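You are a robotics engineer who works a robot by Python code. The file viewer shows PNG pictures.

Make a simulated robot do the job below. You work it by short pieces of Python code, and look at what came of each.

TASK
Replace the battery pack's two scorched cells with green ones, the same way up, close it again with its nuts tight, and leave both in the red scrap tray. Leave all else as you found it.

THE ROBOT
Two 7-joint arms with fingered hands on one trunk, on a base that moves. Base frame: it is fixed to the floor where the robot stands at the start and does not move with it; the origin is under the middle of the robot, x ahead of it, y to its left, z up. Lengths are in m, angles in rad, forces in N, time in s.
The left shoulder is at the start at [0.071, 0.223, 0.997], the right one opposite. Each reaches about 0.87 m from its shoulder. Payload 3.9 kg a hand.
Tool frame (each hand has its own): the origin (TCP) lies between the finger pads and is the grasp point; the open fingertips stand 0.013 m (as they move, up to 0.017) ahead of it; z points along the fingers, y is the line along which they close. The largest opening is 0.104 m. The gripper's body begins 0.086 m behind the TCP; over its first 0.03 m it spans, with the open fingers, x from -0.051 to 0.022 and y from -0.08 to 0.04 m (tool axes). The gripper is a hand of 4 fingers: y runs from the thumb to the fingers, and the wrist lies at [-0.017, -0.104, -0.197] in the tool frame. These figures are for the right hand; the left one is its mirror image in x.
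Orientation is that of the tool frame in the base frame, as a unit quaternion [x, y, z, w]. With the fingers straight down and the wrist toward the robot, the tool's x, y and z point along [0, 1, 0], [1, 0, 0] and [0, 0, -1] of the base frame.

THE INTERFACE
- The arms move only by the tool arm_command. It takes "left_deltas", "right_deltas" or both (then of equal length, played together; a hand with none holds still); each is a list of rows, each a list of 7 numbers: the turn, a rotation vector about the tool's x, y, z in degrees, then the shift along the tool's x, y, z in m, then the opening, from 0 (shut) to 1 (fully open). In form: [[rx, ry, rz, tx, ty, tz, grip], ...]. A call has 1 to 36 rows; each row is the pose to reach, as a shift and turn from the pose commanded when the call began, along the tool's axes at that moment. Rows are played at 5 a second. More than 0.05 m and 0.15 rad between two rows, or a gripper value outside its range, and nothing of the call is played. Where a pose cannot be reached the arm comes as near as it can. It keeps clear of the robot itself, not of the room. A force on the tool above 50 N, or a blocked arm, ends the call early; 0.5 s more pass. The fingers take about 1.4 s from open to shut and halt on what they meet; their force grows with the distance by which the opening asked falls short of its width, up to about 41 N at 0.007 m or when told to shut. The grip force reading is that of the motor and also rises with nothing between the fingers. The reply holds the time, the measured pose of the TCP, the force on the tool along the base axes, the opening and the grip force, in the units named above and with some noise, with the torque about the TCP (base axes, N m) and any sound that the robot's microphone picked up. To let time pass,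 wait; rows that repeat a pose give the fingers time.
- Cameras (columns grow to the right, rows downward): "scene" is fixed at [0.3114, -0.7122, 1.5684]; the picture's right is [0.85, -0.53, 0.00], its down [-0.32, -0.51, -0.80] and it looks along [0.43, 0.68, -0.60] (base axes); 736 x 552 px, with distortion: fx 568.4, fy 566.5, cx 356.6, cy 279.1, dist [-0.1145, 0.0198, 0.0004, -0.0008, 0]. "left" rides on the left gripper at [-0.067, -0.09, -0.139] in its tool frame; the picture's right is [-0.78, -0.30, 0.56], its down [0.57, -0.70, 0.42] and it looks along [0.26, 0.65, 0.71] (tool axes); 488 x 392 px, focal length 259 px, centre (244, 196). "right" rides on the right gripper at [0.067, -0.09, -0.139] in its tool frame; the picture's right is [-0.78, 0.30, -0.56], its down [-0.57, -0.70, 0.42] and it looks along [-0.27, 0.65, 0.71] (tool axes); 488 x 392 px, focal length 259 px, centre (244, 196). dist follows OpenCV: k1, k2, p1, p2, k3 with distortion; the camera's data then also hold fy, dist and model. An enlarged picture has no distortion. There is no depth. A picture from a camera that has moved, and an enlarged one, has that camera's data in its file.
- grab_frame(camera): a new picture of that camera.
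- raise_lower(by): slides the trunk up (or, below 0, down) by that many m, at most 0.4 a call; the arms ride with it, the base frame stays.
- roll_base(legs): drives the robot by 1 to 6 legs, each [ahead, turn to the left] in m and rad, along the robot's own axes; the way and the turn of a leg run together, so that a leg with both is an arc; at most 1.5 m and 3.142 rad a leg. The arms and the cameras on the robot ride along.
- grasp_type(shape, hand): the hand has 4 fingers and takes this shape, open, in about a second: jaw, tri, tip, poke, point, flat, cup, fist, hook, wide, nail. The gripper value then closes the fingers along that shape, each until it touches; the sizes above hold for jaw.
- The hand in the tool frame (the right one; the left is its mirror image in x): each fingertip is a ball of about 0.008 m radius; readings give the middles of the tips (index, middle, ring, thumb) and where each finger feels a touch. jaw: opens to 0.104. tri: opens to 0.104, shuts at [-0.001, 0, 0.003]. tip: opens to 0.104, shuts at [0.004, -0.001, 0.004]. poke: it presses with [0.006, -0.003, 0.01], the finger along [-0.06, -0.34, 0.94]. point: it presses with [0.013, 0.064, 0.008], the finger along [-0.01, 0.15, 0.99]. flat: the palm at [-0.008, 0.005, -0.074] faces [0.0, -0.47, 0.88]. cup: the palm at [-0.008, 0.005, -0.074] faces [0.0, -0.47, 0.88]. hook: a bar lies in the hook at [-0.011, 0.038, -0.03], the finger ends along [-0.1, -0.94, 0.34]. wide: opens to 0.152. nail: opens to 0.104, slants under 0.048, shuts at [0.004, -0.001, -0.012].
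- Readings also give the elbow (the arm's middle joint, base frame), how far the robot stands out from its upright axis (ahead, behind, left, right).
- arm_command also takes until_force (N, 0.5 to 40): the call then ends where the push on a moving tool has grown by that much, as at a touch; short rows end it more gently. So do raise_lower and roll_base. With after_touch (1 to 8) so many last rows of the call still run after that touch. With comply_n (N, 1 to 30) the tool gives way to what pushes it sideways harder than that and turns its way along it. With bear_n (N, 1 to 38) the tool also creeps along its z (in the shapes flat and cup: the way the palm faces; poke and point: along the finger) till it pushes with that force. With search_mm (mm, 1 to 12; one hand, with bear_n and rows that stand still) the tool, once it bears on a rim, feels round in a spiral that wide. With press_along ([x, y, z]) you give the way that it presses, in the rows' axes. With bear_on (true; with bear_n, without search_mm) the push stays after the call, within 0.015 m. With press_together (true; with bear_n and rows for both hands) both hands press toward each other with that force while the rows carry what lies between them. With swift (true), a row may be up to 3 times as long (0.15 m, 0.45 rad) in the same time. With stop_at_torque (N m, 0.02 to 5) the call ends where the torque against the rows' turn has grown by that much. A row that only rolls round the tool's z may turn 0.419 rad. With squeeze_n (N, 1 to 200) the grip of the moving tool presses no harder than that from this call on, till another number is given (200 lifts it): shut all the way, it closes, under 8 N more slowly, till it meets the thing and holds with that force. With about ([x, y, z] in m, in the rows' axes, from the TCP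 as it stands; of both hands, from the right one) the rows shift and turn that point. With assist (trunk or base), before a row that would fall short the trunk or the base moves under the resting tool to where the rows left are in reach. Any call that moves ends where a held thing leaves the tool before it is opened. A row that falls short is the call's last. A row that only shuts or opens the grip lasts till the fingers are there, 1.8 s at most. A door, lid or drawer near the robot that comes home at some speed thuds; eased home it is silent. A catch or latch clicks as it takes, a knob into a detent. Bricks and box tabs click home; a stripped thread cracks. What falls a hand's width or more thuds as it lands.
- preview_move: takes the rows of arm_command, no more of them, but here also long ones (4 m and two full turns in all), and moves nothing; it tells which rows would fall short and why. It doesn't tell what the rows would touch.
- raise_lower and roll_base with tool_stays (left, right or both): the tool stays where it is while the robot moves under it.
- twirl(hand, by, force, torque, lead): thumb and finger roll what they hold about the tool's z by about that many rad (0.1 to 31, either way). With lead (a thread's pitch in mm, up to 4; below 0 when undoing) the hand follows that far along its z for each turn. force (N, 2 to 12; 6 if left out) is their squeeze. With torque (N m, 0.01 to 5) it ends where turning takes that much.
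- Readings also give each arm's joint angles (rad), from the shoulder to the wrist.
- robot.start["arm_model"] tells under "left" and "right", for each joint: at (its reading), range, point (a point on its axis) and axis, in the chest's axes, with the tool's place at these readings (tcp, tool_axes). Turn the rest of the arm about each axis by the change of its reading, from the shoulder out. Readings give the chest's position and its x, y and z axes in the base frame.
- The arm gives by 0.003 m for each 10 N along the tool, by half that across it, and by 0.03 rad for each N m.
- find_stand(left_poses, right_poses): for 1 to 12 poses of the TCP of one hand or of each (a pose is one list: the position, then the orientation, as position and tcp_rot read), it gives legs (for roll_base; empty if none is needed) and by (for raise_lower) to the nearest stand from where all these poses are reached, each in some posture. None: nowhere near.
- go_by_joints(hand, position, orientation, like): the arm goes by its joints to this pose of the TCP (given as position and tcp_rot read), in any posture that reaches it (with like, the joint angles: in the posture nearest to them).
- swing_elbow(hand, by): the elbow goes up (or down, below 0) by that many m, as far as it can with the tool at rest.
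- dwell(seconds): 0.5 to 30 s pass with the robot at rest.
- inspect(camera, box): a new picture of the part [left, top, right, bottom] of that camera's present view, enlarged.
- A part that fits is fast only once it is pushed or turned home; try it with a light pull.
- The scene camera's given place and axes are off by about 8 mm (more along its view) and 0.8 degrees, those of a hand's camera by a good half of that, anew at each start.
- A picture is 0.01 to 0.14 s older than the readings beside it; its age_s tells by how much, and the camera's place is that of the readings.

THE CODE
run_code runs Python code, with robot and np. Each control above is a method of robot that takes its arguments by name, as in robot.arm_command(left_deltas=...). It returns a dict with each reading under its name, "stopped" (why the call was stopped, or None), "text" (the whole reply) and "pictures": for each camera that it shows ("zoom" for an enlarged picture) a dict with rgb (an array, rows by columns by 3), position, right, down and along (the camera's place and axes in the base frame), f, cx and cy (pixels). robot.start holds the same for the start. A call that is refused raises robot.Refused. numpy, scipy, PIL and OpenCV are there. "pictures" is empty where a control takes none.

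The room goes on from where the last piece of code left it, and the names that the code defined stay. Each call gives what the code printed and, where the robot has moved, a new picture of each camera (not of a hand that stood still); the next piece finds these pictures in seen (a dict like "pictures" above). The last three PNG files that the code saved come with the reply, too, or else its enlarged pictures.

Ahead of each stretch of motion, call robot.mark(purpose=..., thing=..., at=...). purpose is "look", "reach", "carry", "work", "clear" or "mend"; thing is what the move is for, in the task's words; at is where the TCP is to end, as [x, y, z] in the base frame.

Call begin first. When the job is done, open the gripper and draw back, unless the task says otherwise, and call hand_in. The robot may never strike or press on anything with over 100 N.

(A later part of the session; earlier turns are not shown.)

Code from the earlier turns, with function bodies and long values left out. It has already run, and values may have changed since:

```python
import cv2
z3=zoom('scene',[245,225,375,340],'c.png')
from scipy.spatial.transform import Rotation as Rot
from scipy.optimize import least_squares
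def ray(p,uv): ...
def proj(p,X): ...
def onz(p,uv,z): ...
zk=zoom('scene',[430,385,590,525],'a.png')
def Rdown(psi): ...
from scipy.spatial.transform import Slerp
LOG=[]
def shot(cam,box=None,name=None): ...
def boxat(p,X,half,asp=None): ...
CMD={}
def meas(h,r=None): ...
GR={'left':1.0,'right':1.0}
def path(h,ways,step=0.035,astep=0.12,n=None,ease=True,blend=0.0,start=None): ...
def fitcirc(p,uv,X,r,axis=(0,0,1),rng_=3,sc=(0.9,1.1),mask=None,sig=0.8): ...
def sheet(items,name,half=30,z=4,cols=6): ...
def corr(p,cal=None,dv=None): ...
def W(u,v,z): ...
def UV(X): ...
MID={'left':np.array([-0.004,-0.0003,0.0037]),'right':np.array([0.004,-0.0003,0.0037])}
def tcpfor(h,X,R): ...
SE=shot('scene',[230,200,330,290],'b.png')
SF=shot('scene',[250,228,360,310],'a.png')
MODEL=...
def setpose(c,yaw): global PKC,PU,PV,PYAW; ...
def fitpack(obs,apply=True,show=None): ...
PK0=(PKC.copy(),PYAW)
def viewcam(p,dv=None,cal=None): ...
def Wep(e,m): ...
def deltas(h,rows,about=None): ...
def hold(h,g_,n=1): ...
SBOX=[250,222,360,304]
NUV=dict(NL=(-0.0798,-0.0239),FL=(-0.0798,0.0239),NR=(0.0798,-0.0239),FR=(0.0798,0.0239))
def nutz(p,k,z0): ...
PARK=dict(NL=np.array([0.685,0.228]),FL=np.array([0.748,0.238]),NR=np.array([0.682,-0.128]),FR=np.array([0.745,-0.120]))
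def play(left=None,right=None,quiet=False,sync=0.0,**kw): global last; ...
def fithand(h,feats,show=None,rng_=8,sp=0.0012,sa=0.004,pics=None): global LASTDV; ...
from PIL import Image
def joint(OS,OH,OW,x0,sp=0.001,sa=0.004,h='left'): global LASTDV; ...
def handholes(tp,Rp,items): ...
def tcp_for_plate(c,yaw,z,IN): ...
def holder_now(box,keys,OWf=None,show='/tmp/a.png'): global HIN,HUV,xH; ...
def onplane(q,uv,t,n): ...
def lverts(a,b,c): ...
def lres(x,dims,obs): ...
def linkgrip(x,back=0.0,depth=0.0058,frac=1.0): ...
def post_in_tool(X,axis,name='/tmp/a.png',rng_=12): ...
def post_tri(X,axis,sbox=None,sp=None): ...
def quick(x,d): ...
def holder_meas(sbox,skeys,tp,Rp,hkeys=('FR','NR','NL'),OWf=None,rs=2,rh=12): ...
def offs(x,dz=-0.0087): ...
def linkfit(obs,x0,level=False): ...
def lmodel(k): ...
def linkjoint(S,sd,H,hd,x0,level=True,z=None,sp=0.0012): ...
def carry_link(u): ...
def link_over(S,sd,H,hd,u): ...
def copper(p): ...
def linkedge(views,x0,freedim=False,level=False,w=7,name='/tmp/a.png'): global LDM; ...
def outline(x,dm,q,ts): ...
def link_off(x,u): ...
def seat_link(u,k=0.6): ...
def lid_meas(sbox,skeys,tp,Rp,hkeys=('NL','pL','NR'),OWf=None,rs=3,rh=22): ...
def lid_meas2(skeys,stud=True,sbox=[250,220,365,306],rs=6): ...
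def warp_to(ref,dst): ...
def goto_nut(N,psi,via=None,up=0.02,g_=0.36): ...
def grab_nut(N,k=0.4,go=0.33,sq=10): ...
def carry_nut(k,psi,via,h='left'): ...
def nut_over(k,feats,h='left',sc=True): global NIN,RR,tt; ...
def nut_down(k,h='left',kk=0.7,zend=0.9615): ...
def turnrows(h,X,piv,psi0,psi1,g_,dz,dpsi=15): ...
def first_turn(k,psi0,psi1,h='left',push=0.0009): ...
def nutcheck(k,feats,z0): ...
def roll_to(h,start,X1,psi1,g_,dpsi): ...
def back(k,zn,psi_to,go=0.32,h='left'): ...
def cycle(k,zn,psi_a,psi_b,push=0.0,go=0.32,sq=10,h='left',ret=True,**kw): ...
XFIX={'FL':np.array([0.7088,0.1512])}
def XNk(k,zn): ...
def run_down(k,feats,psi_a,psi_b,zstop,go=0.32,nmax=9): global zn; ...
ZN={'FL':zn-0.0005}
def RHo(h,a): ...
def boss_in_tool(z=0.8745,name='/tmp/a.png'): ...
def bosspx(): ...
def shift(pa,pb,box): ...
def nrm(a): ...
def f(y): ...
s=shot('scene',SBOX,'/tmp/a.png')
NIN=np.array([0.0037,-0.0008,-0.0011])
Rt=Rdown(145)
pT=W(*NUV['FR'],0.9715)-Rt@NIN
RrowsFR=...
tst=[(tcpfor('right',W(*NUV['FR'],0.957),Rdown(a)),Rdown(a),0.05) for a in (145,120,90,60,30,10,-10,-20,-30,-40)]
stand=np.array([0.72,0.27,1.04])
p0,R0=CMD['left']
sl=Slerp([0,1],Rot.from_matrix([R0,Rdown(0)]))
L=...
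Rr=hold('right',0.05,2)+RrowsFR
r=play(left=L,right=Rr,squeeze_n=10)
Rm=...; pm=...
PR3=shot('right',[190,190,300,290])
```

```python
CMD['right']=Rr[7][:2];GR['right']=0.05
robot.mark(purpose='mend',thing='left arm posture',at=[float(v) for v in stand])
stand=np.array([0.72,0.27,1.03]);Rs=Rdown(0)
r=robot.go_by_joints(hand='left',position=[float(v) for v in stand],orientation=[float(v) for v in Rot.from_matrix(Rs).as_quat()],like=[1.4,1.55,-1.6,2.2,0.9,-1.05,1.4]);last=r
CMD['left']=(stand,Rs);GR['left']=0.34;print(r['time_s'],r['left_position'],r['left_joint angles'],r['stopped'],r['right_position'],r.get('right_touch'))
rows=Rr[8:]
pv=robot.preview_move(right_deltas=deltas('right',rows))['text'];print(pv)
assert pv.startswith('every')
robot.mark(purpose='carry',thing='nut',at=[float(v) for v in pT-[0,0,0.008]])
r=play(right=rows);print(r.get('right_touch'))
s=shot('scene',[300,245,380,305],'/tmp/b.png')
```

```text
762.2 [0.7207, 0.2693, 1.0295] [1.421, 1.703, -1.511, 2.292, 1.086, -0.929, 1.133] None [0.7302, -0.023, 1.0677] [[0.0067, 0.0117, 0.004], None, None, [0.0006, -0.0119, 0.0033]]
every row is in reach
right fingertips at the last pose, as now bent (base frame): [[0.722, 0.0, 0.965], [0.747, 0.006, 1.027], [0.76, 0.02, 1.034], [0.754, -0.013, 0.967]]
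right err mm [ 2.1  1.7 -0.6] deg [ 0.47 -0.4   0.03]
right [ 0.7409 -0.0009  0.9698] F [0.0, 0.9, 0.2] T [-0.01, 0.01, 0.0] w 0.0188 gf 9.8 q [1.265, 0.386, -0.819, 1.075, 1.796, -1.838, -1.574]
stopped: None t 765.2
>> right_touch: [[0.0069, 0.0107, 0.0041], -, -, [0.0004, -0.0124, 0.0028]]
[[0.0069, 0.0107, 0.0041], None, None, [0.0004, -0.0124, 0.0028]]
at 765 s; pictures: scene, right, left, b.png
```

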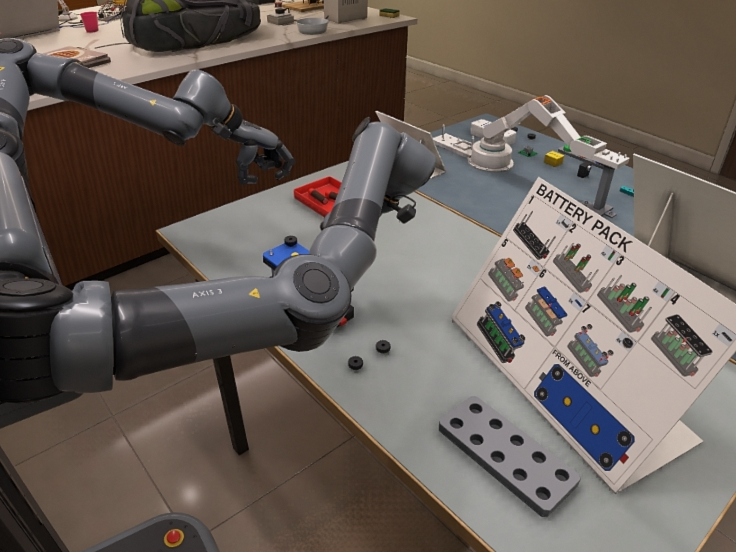

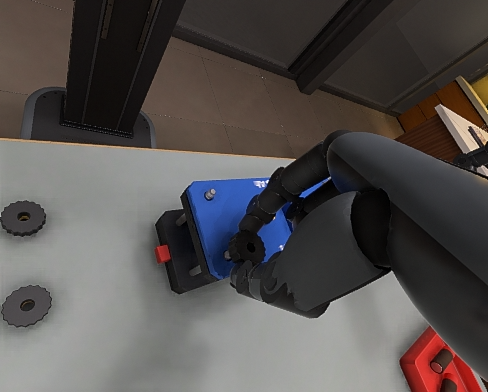

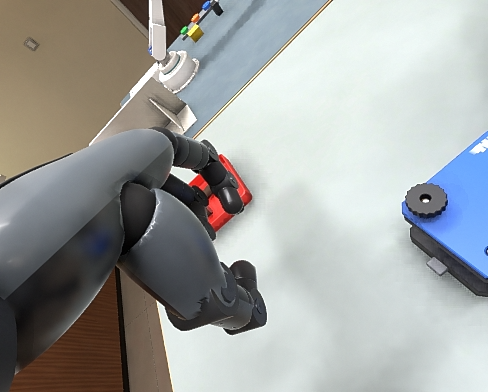

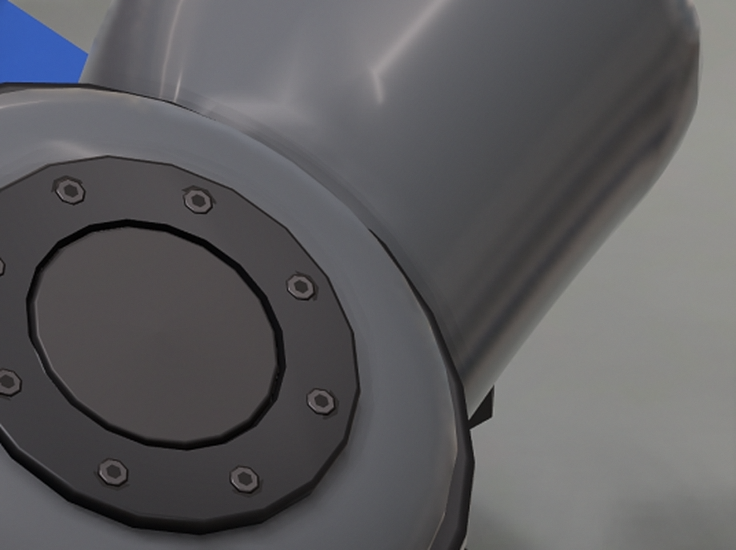

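```python
s=shot('scene',[340,333,400,378]);qS=corr(s);NP={};items=[]
for k in('NR','FR'):
    X=np.r_[PARK[k],0.8745];c,rr,Q=fitcirc(qS,proj(qS,X),X,0.0032,rng_=20,sc=(0.97,1.05));NP[k]=onz(qS,c,0.8745);items.append((s,c,Q))
print(NP);sheet(items,'/tmp/a.png',half=90,z=2,cols=2)
p=shot('right',[190,205,290,290]);Image.fromarray((255*(p['rgb']/255.)**0.6).astype(np.uint8)).resize((976,784),Image.BICUBIC).save('/tmp/b.png')
tt,RR=fithand('right',['sNR',(NP['NR'],0.0033),(NP['FR'],0.0033)],rng_=30,show='/tmp/c.png')
q=viewcam(p,LASTDV);print(proj(q,W(*MODEL['sFR'][:3]))*2,proj(q,tt+RR@NIN)*2)
```

```text
{'NR': array([ 0.6827, -0.1278,  0.8745]), 'FR': array([ 0.7447, -0.1202,  0.8745])}
true tcp [ 0.7407 -0.0017  0.97  ] - cmd mm [ 1.9  0.9 -0.4] deg [ 0.35 -0.63 -0.18] - reading [-0.2 -0.8  0.2] res mm [ 0.16 -0.04  0.02  0.37 -0.13 -0.27]
[427.7899 434.1267] [582.0463 391.1641]
at 765 s; pictures: a.png, b.png, c.png
```

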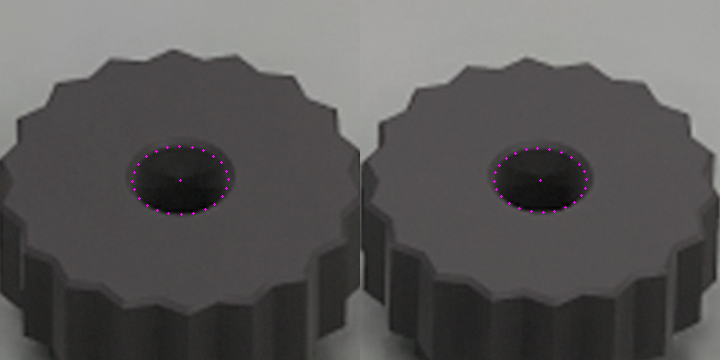

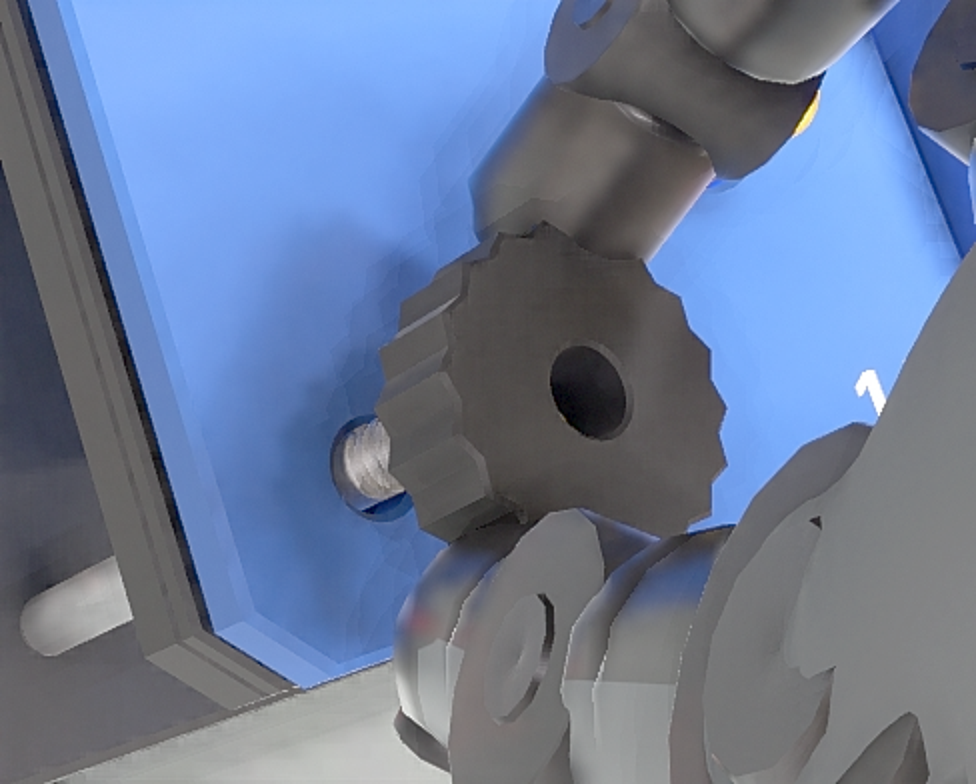

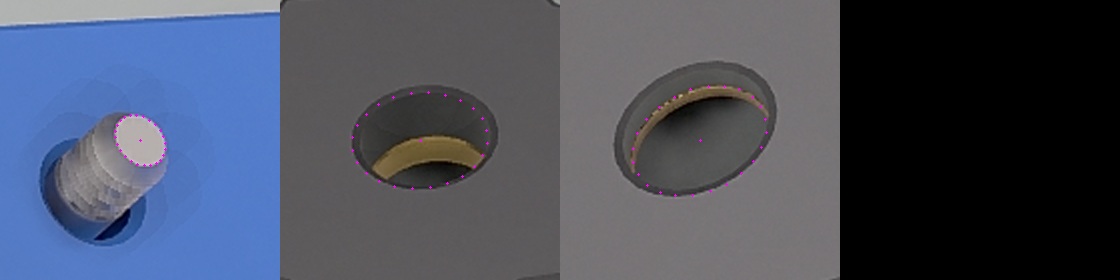

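```python
tp=np.array([(724,402),(726,468),(712,348),(682,297),(543,223),(500,235),(470,268),(452,320),(454,375),(462,432),(487,490)])/2
def nrm(a):return Rot.from_rotvec([a[0],a[1],0]).apply([0,0,1.])
def f(y):
    n=nrm(y[3:5]);o=[(np.linalg.norm(onplane(q,uv,y[:3],n)-y[:3])-0.0125)*1000/0.1 for uv in tp]
    o+=list((proj(q,y[:3])-np.array([591,390])/2)/0.7);o.append(((RR.T@(y[:3]-tt))[2]+0.0011)/0.0006);return o
s=least_squares(f,np.r_[tt+RR@NIN,0,0],x_scale=[1e-3]*3+[0.02,0.02],loss='soft_l1');P=s.x[:3];n=nrm(s.x[3:5]);print(P,np.degrees(s.x[3:5]),n,np.round(s.fun,1))
NIN=RR.T@(P-tt);print('in tool',NIN*1000,RR.T@n);B=P-n*0.0135
print('top off',(np.array(UV(P))[:2]-NUV['FR'])*1000,'bottom off',(np.array(UV(B))[:2]-NUV['FR'])*1000,B[2])
X=W(*NUV['FR'],0.9451);c,rr,Q=fitcirc(q,(191.5,233.5),X,0.0041,rng_=2,mask=lambda e:e[:,0]<0.2);print(c,rr,proj(q,X),(onz(q,c,0.9451)-X)*1000)
```

```text
[ 0.7393 -0.0047  0.9716] [-2.2454  0.0071] [0.0001 0.0392 0.9992] [-1.1  1.5  1.6 -0.4 -0.2  2.5  1.3 -0.5 -4.4 -0.5  3.   1.3 -0.3 -1. ]
in tool [ 3.2435 -0.5911 -1.7159] [-0.0433  0.017  -0.9989]
top off [-1.0518  2.1969] bottom off [-0.5303  2.1087] 0.9581573662663518
[188.3408 230.0034] 0.0030857943796708427 [189.418  229.1725] [ 0.1161 -0.2271  0.    ]
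at 765 s; pictures: none, as the robot has not moved
```

```python
r=nut_down('FR',h='right',kk=0.65)
tt,RR=fithand('right',['sNR',(NP['NR'],0.0033),(NP['FR'],0.0033)],rng_=30)
p=shot('right',[190,205,290,290]);Image.fromarray((255*(p['rgb']/255.)**0.6).astype(np.uint8)).resize((976,784),Image.BICUBIC).save('/tmp/b.png')
def nut_by_hand(k,h,z0,name='/tmp/a.png'):
    X=W(*NUV[k],z0);p=shot(h,boxat(viewcam(shot(h),LASTDV),X,50));q=viewcam(p,LASTDV)
    c,rr,Q=fitcirc(q,proj(q,X),X,0.0034,rng_=12,sc=(0.97,1.05));o,d=ray(q,c);B=W(*NUV[k],0)
    t=-((o-B)[:2]@d[:2])/(d[:2]@d[:2]);P=o+t*d;sheet([(p,c,Q)],name,half=120,z=2,cols=1)
    print('   by hand cam: nut top z %.4f'%P[2],'side off mm %.2f'%(np.linalg.norm((P-B)[:2])*1000),'r %.2f'%(rr*1000),'in tool',(RR.T@(P-tt)*1000).round(1));return P
P=nut_by_hand('FR','right',0.963)
```

```text
right err mm [-0.9 -1.2  1.3] deg [ 0.42 -0.3  -0.08]
right [ 0.7378 -0.0043  0.9611] F [1.3, -0.3, 1.6] T [0.02, 0.03, -0.02] w 0.0196 gf 9.8 q [1.244, 0.391, -0.822, 1.094, 1.789, -1.829, -1.576]
stopped: stopped in row 8 (right hand): the force on the tool changed by as much as was asked; the commanded pose now lies on the row's line, as far along as the tool got t 767.4
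>> right_touch: [[0.0067, 0.0112, 0.0038], -, -, [0.0008, -0.013, 0.0027]]
>> stopped in row 8 (right hand): the force on the tool changed by as much as was asked; the commanded pose now lies on the row's line, as far along as the tool got
[[0.0067, 0.0112, 0.0038], None, None, [0.0008, -0.013, 0.0027]]
true tcp [ 0.7383 -0.0035  0.9615] - cmd mm [-0.3 -0.4  0.4] deg [ 0.35 -0.41 -0.05] - reading [0.5 0.8 0.4] res mm [ 0.2  -0.02 -0.04  0.61 -0.08 -0.41]
   by hand cam: nut top z 0.9624 side off mm 0.07 r 3.36 in tool [ 2.7 -0.7 -0.9]
at 767 s; pictures: scene, right, b.png, a.png
```

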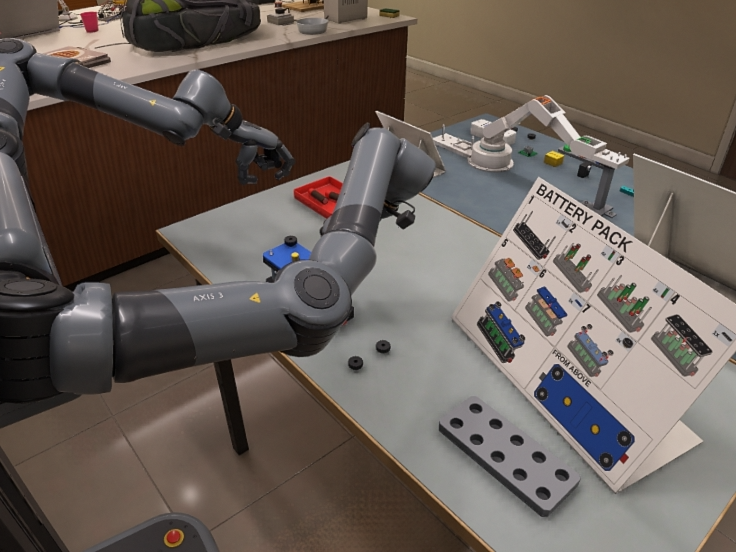

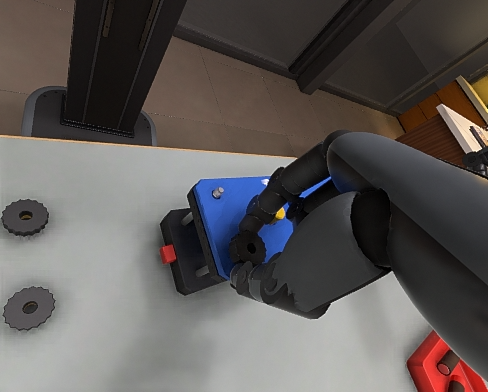

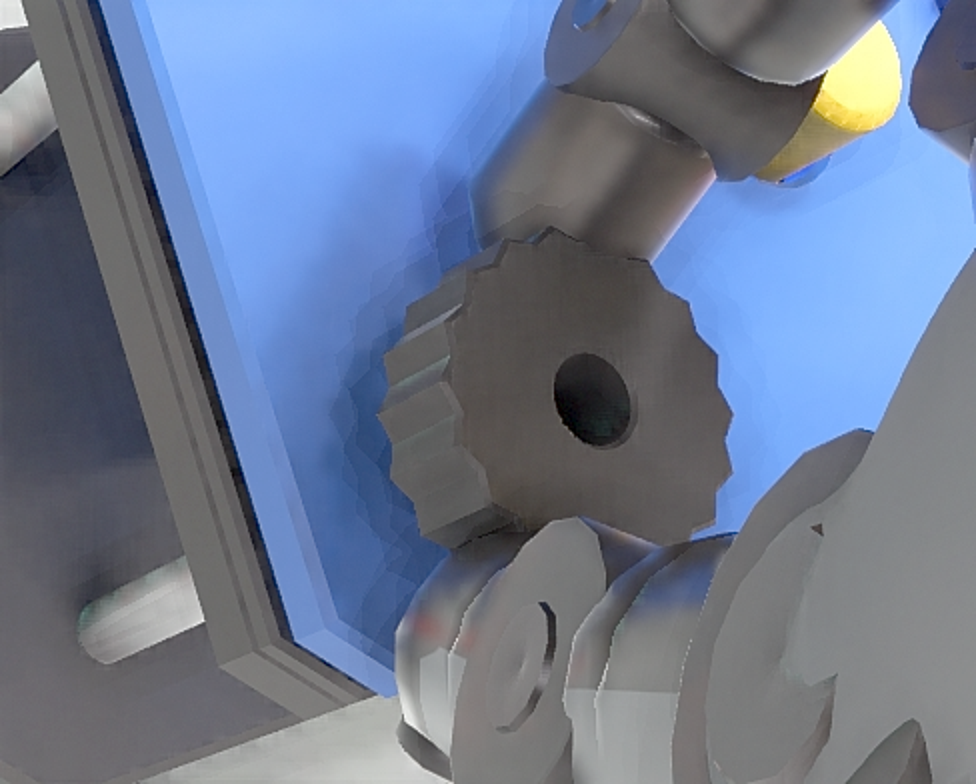

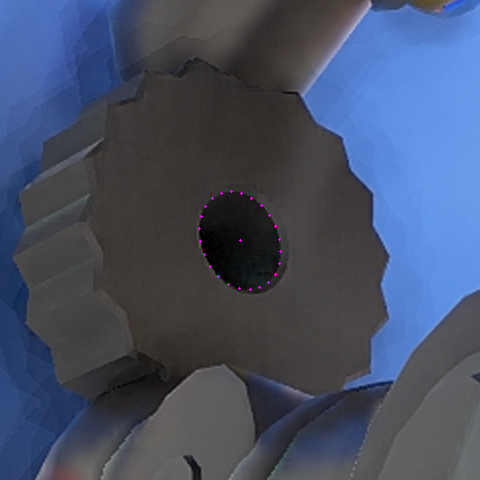

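```python
NIN=np.array([0.003,-0.0007,-0.0012])
r=first_turn('FR',145,-28,h='right',push=0.0002)
s=shot('scene',SBOX,'/tmp/b.png')
```

```text
pivot off stud [-0.2 -0.2  0. ]
right err mm [ 0.  -0.4  0.2] deg [ 0.   -0.67 -0.15]
right [ 0.7361 -0.0098  0.9606] F [0.8, 0.9, -0.1] T [-0.04, -0.04, 0.07] w 0.0199 gf 10.1 q [0.895, 0.389, -0.956, 1.817, 0.314, -1.951, 1.604]
stopped: None t 770.7
>> right_touch: [[0.0076, 0.0105, 0.0033], -, -, [0.001, -0.0121, 0.0029]]
at 771 s; pictures: scene, right, b.png
```

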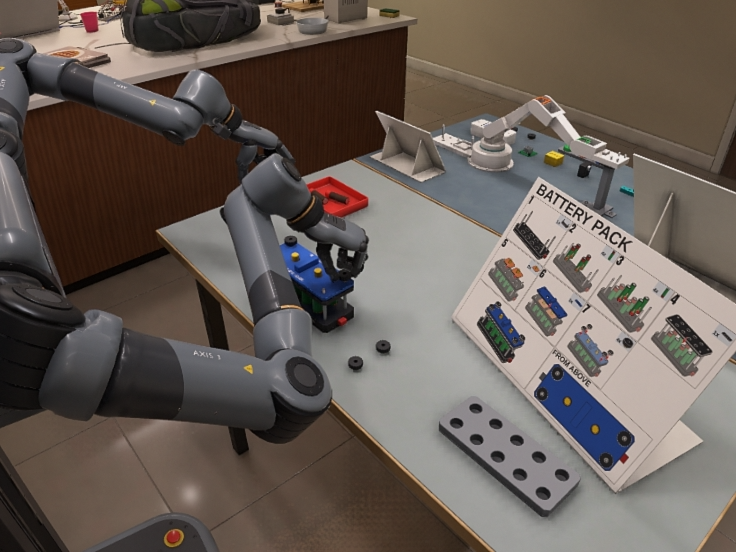

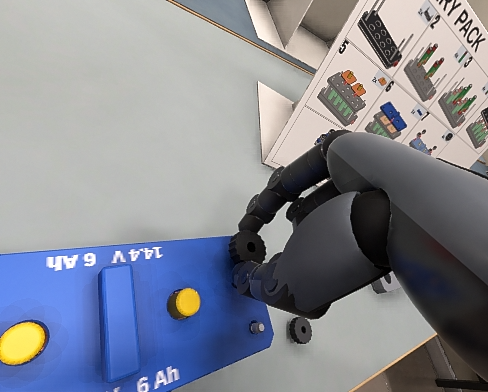

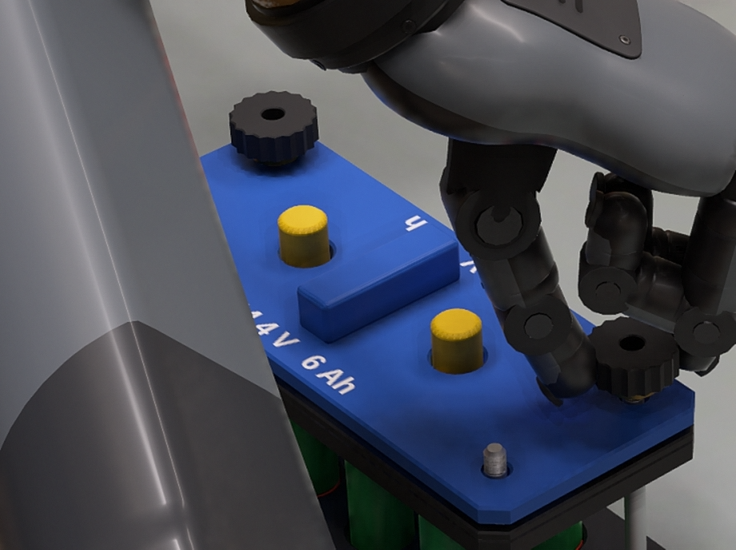

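```python
MODEL['FL']=(*NUV['FL'],0.9591,0.0032)
FR_=['sNR','pL','pR','FL']
zn=nutcheck('FR',FR_,0.9624);XFIX['FR']=W(*NUV['FR'],0)[:2]
def cycle2(k,zn,psi_a,psi_b,h,go=0.32,sq=10,push=0.0,**kw):
    """open, turn back, shut, turn"""
    lead=abs(psi_b-psi_a)/360*0.001
    rows=hold(h,go)+roll_to(h,CMD[h],XNk(k,zn),psi_a,go,20)
    rows+=[(rows[-1][0],rows[-1][1],0.05)]
    rows+=roll_to(h,rows[-1][:2],XNk(k,zn-lead-push),psi_b,0.05,15)
    r=play(**{h:rows},about=[float(x) for x in MID[h]],quiet=True,squeeze_n=sq,**kw)
    print('t',r['time_s'],'F',r[h+'_ft_force'],'T',r[h+'_wrist_torque'],'w',r[h+'_gripper_width'],r['stopped'],'err',((meas(h)[0]-rows[-1][0])*1000).round(1));return r
def run_down2(k,feats,psi_a,psi_b,zstop,h,go=0.32,nmax=9):
    global zn
    lead=abs(psi_b-psi_a)/360*0.001
    for i in range(nmax):
        if zn-lead<zstop:break
        r=cycle2(k,zn,psi_a,psi_b,h,go=go)
        z1=nutcheck(k,feats,zn-lead);d=zn-z1;print('   sank %.2f'%(d*1000));zn=z1
        if r['stopped'] or 'out of reach' in r['text'] or d<0.4*lead or d>2*lead:break
run_down2('FR',FR_,148,-28,0.9590,'right',nmax=2)
```

```text
pack [0.7007 0.0687 9.3531] moved mm [ 0. -0.] deg -0.07 res [-0.   0.   0.1 -0.  -0.   0.  -0.1 -0. ]
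   nut top z 0.9625 side off mm 0.07 r 3.29
>> right_touch: [[0.0081, 0.0102, 0.0038], -, -, [0.0021, -0.0124, 0.0022]]
t 777.9 F [-0.1, -1.5, 0.1] T [-0.01, 0.01, 0.02] w 0.0216 None err [0.5 0.  0.2]
pack [0.7009 0.0687 9.5273] moved mm [ 0.3 -0.1] deg 0.17 res [ 0.   0.   0.1 -0.  -0.1  0.  -0.1 -0. ]
   nut top z 0.9620 side off mm 0.10 r 3.29
   sank 0.44
>> right_touch: [[0.0062, 0.0116, 0.0038], -, -, [0.0026, -0.0131, 0.0026]]
t 785.0 F [0.7, 1.9, 0.0] T [0.03, -0.04, 0.04] w 0.0195 None err [ 0.1 -0.3  0.7]
pack [0.7009 0.0687 9.537 ] moved mm [0. 0.] deg 0.01 res [ 0.   0.   0.1 -0.  -0.1  0.1 -0.1 -0. ]
   nut top z 0.9615 side off mm 0.08 r 3.31
   sank 0.52
at 785 s; pictures: scene, c.png, b.png
```

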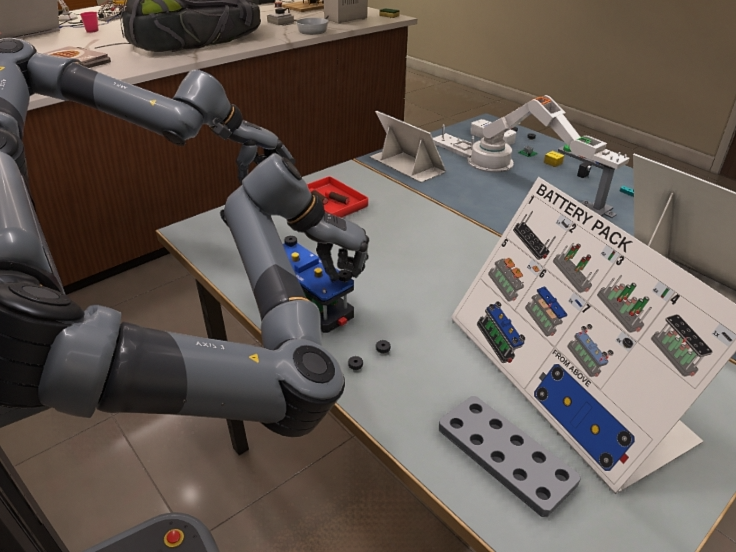

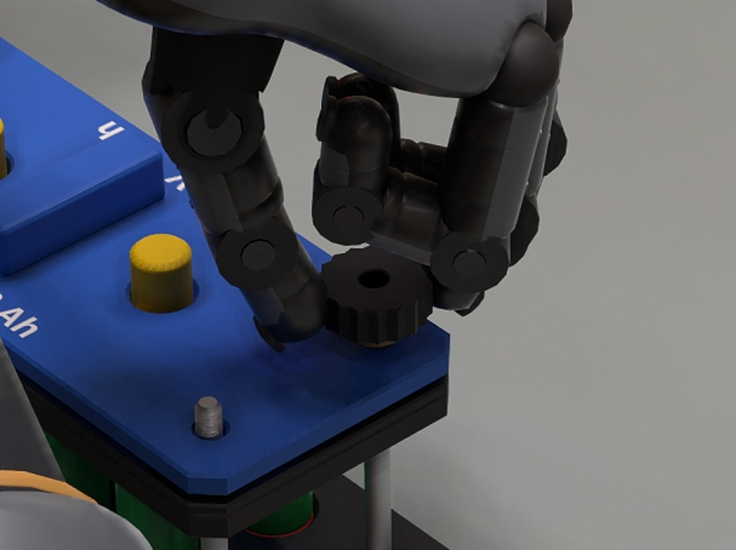

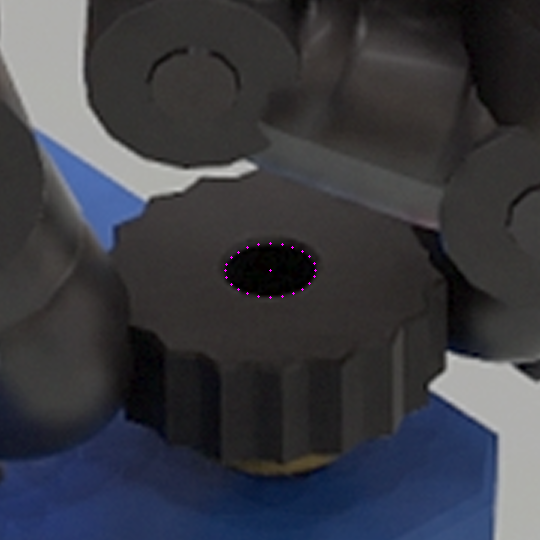

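```python
def nutcheck(k,feats,z0):
    s=shot('scene',SBOX);old=(PKC.copy(),PYAW);x=fitpack([(s,{f:None for f in feats})],apply=False)
    if np.linalg.norm(x[:2]-PKC[:2])<0.0015 and abs(x[2]-PYAW)<1:setpose(x[:2],x[2])
    X=W(*NUV[k],z0);s=shot('scene',boxat(corr(shot('scene')),X,45),'/tmp/c.png');q=corr(s)
    c,rr,Q=fitcirc(q,proj(q,X),X,0.0032,rng_=6,sc=(0.97,1.05));o,d=ray(q,c);B=W(*NUV[k],0)
    t=-((o-B)[:2]@d[:2])/(d[:2]@d[:2]);P=o+t*d;sheet([(s,c,Q)],'/tmp/b.png',half=90,z=3,cols=1)
    print('   nut top z %.4f'%P[2],'side off mm %.2f'%(np.linalg.norm((P-B)[:2])*1000),'r %.2f'%(rr*1000));return P[2]
run_down2('FR',FR_,148,-28,0.9589,'right',nmax=5);print(last['right_joint angles'],last['right_elbow'])
```

```text
>> right_touch: [[0.0062, 0.0124, 0.0038], -, -, [0.003, -0.0128, 0.0034]]
t 792.1 F [1.7, 0.7, -0.5] T [-0.02, -0.02, 0.01] w 0.0227 None err [ 0.3 -0.7 -0.4]
pack [0.7009 0.0686 9.5162] moved mm [-0. -0.] deg -0.02 res [ 0.   0.   0.1 -0.  -0.1  0.  -0.1 -0. ]
   nut top z 0.9611 side off mm 0.11 r 3.30
   sank 0.45
>> right_touch: [[0.0065, 0.0122, 0.004], -, -, [0.0016, -0.0132, 0.0023]]
t 799.4 F [1.8, 2.4, 0.4] T [0.02, -0.01, 0.02] w 0.021 None err [ 0.2 -0.5 -0.5]
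pack [0.7009 0.0686 9.4992] moved mm [-0. -0.] deg -0.02 res [ 0.   0.   0.1 -0.  -0.1  0.  -0.  -0. ]
   nut top z 0.9605 side off mm 0.11 r 3.30
   sank 0.58
>> right_touch: [[0.006, 0.0117, 0.0039], -, -, [0.0019, -0.0132, 0.0027]]
t 806.5 F [-1.1, 1.6, 0.0] T [-0.01, 0.01, 0.05] w 0.0211 None err [ 1.7 -0.4 -1.1]
pack [0.7011 0.0686 9.5735] moved mm [0.2 0. ] deg 0.07 res [ 0.   0.   0.1  0.  -0.1  0.  -0.  -0.1]
   nut top z 0.9601 side off mm 0.10 r 3.29
   sank 0.44
>> right_touch: [[0.0065, 0.0115, 0.0036], -, -, [0.0042, -0.0136, 0.002]]
t 814.0 F [2.0, 2.1, 0.8] T [0.02, -0.02, 0.02] w 0.0231 None err [ 0.5  1.6 -0.6]
pack [0.7008 0.0684 9.3599] moved mm [-0.3 -0.2] deg -0.21 res [ 0.1 -0.4  0.   0.2 -0.2  0.2  0.1  0. ]
   nut top z 0.9598 side off mm 0.46 r 3.30
   sank 0.21
>> right_touch: [[0.006, 0.0109, 0.0049], -, -, [0.0012, -0.0138, 0.0036]]
t 821.2 F [1.8, 2.1, -0.7] T [0.01, -0.01, 0.06] w 0.017 None err [ 1.2  1.  -1.1]
pack [0.7011 0.0689 9.1392] moved mm [0.2 0.5] deg -0.22 res [ 0.3 -0.1 -0.5  0.5 -0.3 -0.   0.4 -0.3]
   nut top z 0.9592 side off mm 0.74 r 3.30
   sank 0.64
[1.148, 0.593, -1.206, 1.878, 0.653, -1.82, 1.864] [0.5223, -0.3044, 1.1191]
at 821 s; pictures: scene, c.png, b.png
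```

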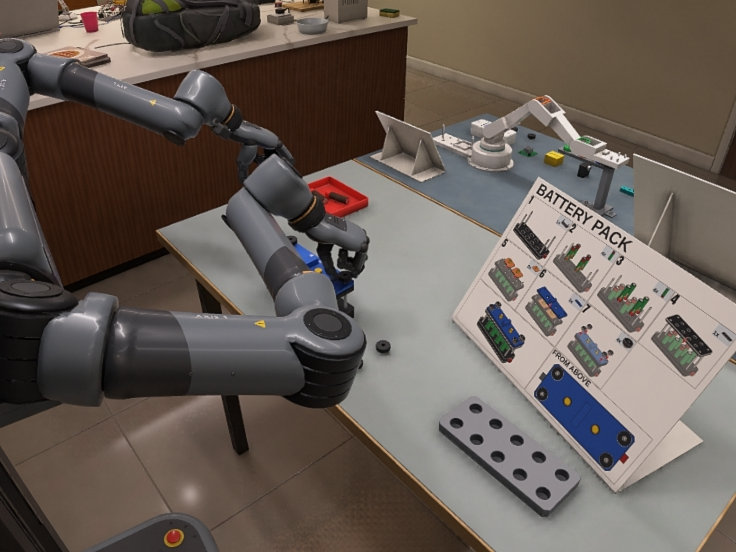

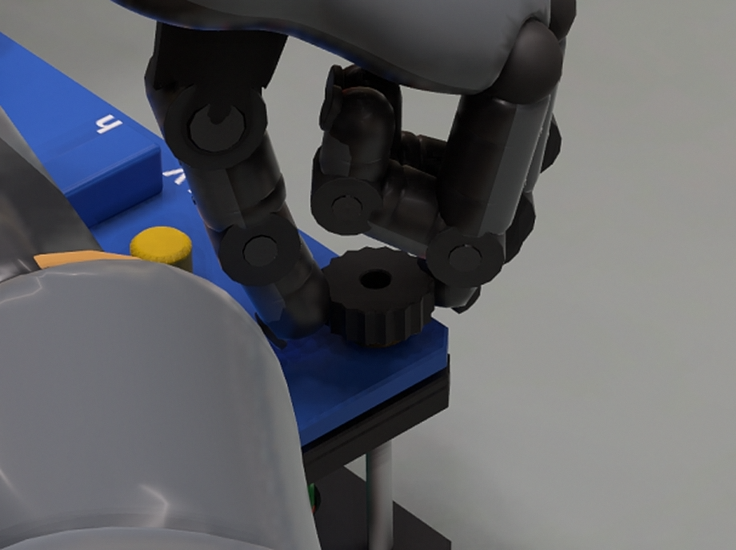

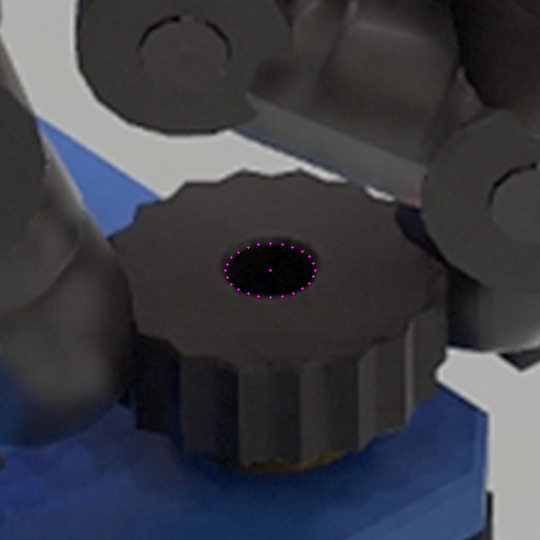

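```python
setpose(np.array([0.7011,0.0686]),9.57);zn=0.9591
def tight_turn(k,zn,psi_b,h,tq,sq=16,dpsi=10):
    p0,R0=CMD[h];psi0=np.degrees(np.arctan2(R0[1,1],R0[0,1]));lead=abs(psi_b-psi0)/360*0.001
    r=play(**{h:hold(h,0.05)},squeeze_n=sq,quiet=True);T0=r[h+'_wrist_torque']
    rows=roll_to(h,CMD[h],XNk(k,zn-lead),psi_b,0.05,dpsi)
    r=play(**{h:rows},about=[float(x) for x in MID[h]],quiet=True,stop_at_torque=tq)
    R=meas(h)[1];psi=np.degrees(np.arctan2(R[1,1],R[0,1]))
    print('t',r['time_s'],'turned %.0f to psi %.0f'%((psi0-psi)%360,psi),'T0',T0,'F',r[h+'_ft_force'],'T',r[h+'_wrist_torque'],'w',r[h+'_gripper_width'],'gf',r[h+'_gripper_force'],r['stopped']);return r
r=back('FR',zn,148,h='right')
r=tight_turn('FR',zn,-28,'right',0.15)
s=shot('scene',SBOX,'/tmp/b.png')
```

```text
>> left_mean force: [0.19, 0.09, -0.09]
>> right_mean force: [-0.18, -0.91, 0.3]
>> right_touch: [[0.0058, 0.0127, 0.0036], -, -, [0.0003, -0.0129, 0.0021]]
>> right_touch: [[0.0068, 0.0114, 0.0034], -, -, [-0.0023, -0.0119, 0.0024]]
>> stopped in row 7 (right hand): the torque grew by the amount asked; the commanded pose is now the measured one
t 828.2 turned 54 to psi 94 T0 [0.0, 0.03, 0.01] F [-0.6, -0.3, -0.3] T [0.01, 0.02, 0.18] w 0.0195 gf 15.9 stopped in row 7 (right hand): the torque grew by the amount asked; the commanded pose is now the measured one
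at 828 s; pictures: scene, right, b.png
```

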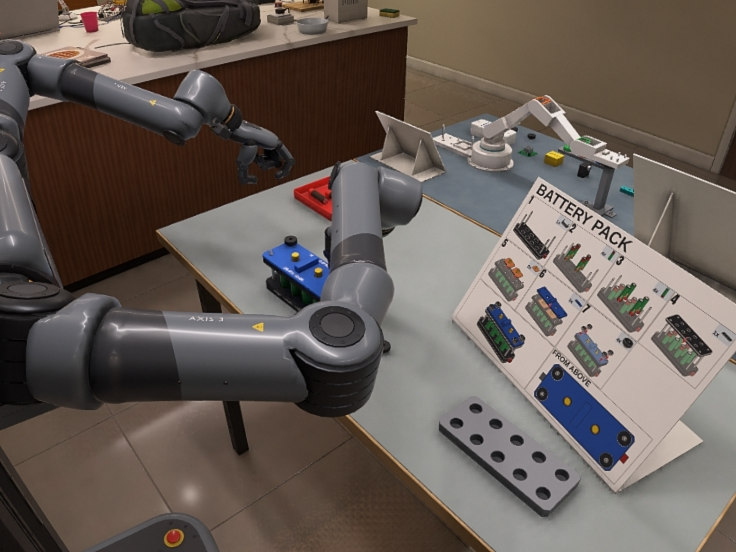

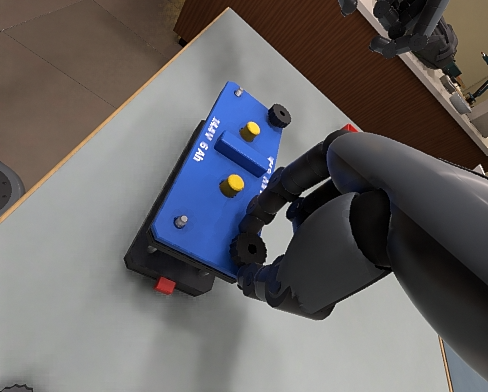

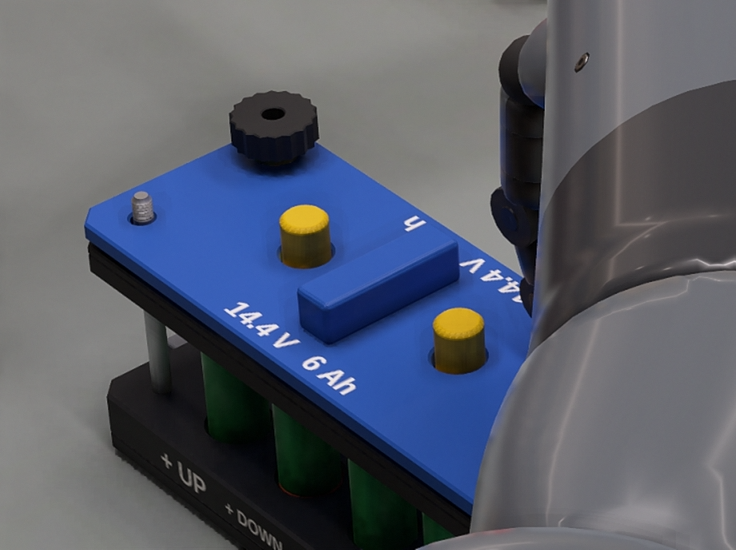

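```python
ZN['FR']=0.9590
robot.mark(purpose='clear',thing='nut',at=[0.73,-0.39,1.0])
p0,R0=CMD['right'];ps=np.degrees(np.arctan2(R0[1,1],R0[0,1]))
rows=[(p0,Rdown(ps+4),0.05),(p0,Rdown(ps+4),0.33),(p0+[0,0,0.012],Rdown(ps+4),0.33)]
GR['right']=0.33
rows+=path('right',[(p0+[0,-0.015,0.04],Rdown(ps-5),0.4),(np.array([0.73,-0.39,1.0]),Rdown(25),0.6)],step=0.04,astep=0.135,blend=0.6,start=rows[-1][:2])
pv=robot.preview_move(right_deltas=deltas('right',rows))['text'];print(pv)
assert pv.startswith('every')
r=play(right=rows);print(r['right_elbow'])
SC1=shot('scene',[255,228,365,335],'/tmp/a.png')
```

```text
every row is in reach
right fingertips at the last pose, as now bent (base frame): [[0.739, -0.376, 0.996], [0.732, -0.401, 1.056], [0.738, -0.419, 1.064], [0.715, -0.4, 0.997]]
right err mm [-1.1  2.2 -1.8] deg [ 0.33 -0.34 -0.25]
right [ 0.7289 -0.3878  0.9982] F [0.1, 0.8, 0.8] T [-0.05, 0.03, 0.02] w 0.064 gf 0.1 q [0.859, 1.803, -0.981, 1.97, 1.778, -0.696, -0.028]
stopped: None t 832.5
[0.3, -0.5017, 1.261]
at 833 s; pictures: scene, right, a.png
```

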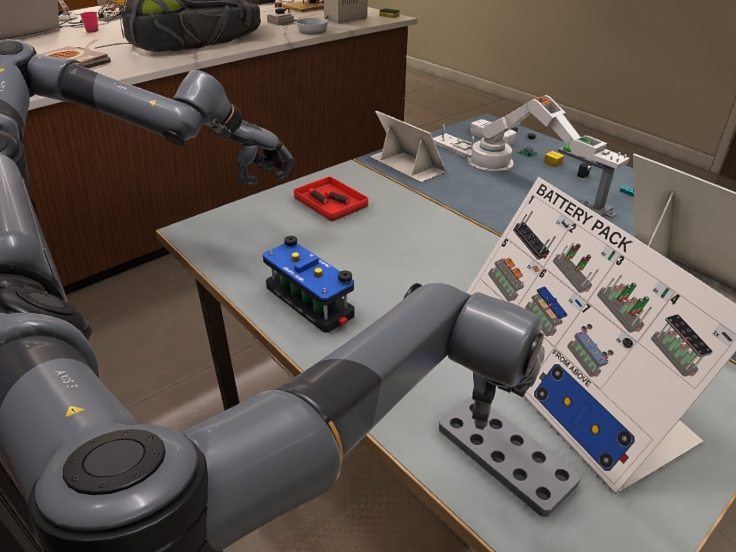

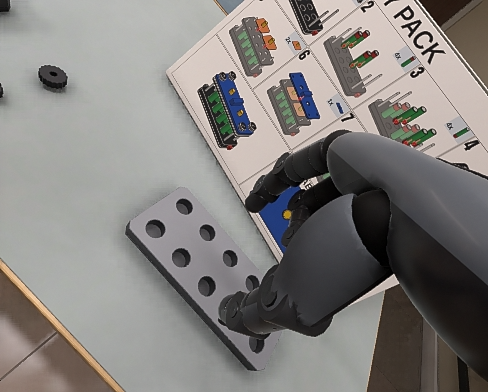

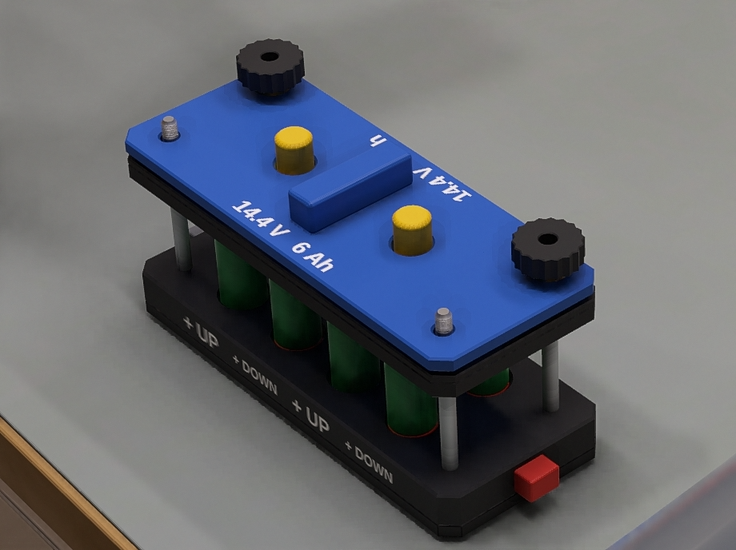

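```python
SC2=shot('scene',SBOX);fitpack([(SC2,{f:None for f in('sNL','sNR','pR','pL')})])
print('FL',nutz(SC2,'FL',0.959),'FR',nutz(SC2,'FR',0.959))
print(PK0,z3['f'],zk['f'],SE['f'],SF['f'])
def rect(p,e,face,zr=(0.90,0.965),res=0.0001):
    q=corr(p);zz=np.arange(zr[1],zr[0],-res)
    if face=='near':aa=np.arange(-0.1,0.1,res*1.5);P=lambda a,z:(a,-0.0375,z)
    else:aa=np.arange(-0.045,0.045,res*1.5);P=lambda a,z:(0.095,a,z)
    A,Z=np.meshgrid(aa,zz);m=P(A,Z);a=np.radians(e[2])
    X=np.stack([e[0]+m[0]*np.sin(a)+m[1]*np.cos(a),e[1]-m[0]*np.cos(a)+m[1]*np.sin(a),Z],-1)
    uv=proj(q,X.reshape(-1,3)).reshape(*A.shape,2).astype(np.float32)
    return cv2.remap((255*(p['rgb']/255.)**0.6).astype(np.uint8),uv[...,0],uv[...,1],cv2.INTER_CUBIC)
q0=corr(z3);O=[];e0=np.array([0.7008,0.069,7.1])
for k in NUV:
    X=Wep(e0,(*NUV[k],0.95837));c,rr,Q=fitcirc(q0,proj(q0,X),X,0.0032,rng_=4,sc=(0.97,1.03));O.append((k,c))
s=least_squares(lambda e:np.concatenate([proj(q0,Wep(e,(*NUV[k],0.95837)))-c for k,c in O]),e0,x_scale=[1e-3,1e-3,1]);e0=s.x;print(e0,s.fun.round(2))
e1=np.r_[PKC[:2],PYAW]
A=rect(z3,e0,'near',(0.92,0.96));B=rect(SC1,e1,'near',(0.92,0.96))
n=A.shape[1];M=A.copy()
for i in range(0,n,120):M[:,i:i+60]=B[:,i:i+60]
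A2=rect(z3,e0,'near',(0.858,0.888));B2=rect(SC1,e1,'near',(0.858,0.888));M2=A2.copy()
for i in range(0,n,120):M2[:,i:i+60]=B2[:,i:i+60]
Image.fromarray(np.vstack([M,M2])).save('/tmp/a.png')
```

```text
pack [0.7013 0.0687 9.8348] moved mm [0.2 0.1] deg 0.26 res [-0.1 -0.  -0.1  0.   0.1 -0.   0.   0. ]
FL [-0.0797  0.024   0.9591] FR [0.0799 0.024  0.9591]
(array([0.7005, 0.0687, 0.    ]), np.float64(7.170314892008701)) 2696.6 2078.6 3437.7 3782.9
[0.7008 0.069  7.0868] [-0.05 -0.11  0.    0.04  0.07 -0.08 -0.03  0.14]
at 833 s; pictures: a.png
```

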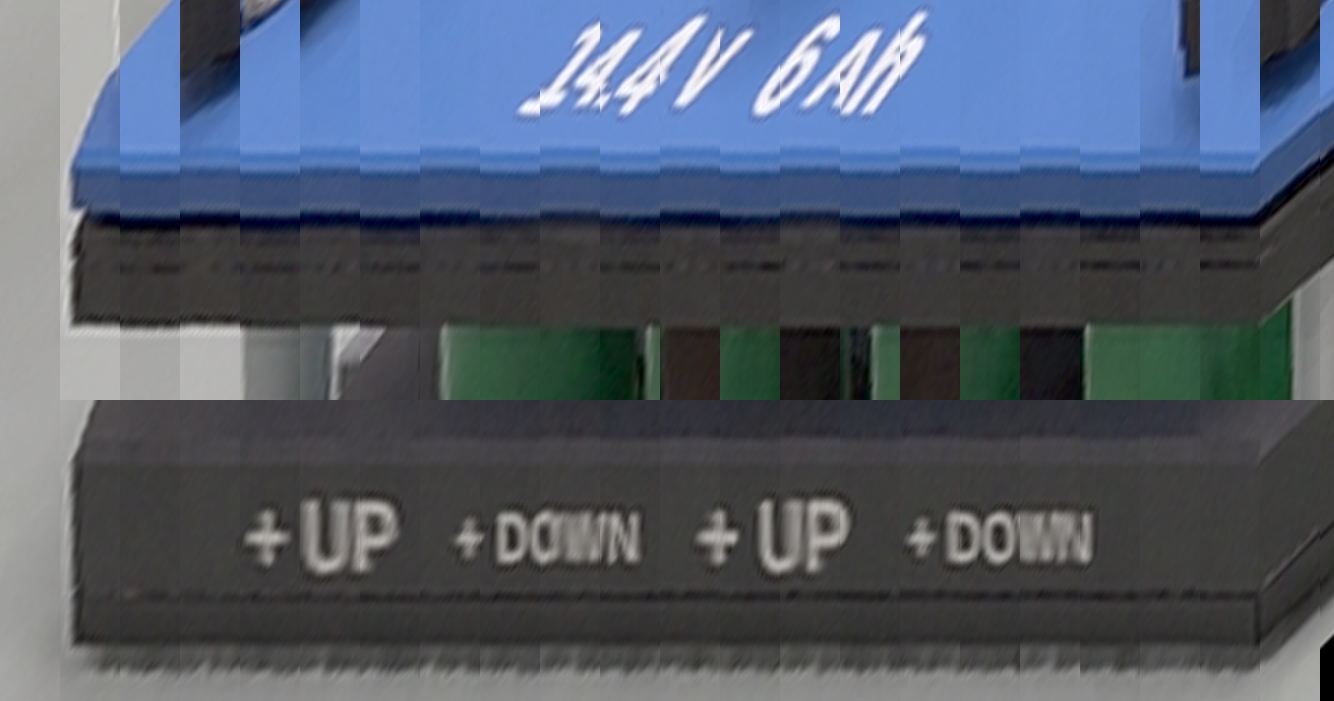

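```python
c=['SN','SL','SH0','SLid','SP','SHol','SF','SE2']
Image.fromarray(np.vstack([np.hstack([cv2.resize(globals()[k]['rgb'],(368,276)) for k in c[i:i+4]]) for i in (0,4)])).save('/tmp/a.png')
import glob,os
fs=sorted(glob.glob('*.png')+glob.glob('/tmp/*.png'));print(os.getcwd(),len(fs),fs[:30])
print(LOG[:3] if LOG else None,len(LOG))
```

```text
/workdir/runs/start0 6 ['/tmp/a.png', '/tmp/b.png', '/tmp/c.png', 'a.png', 'b.png', 'c.png']
None 0
at 833 s; pictures: a.png
```

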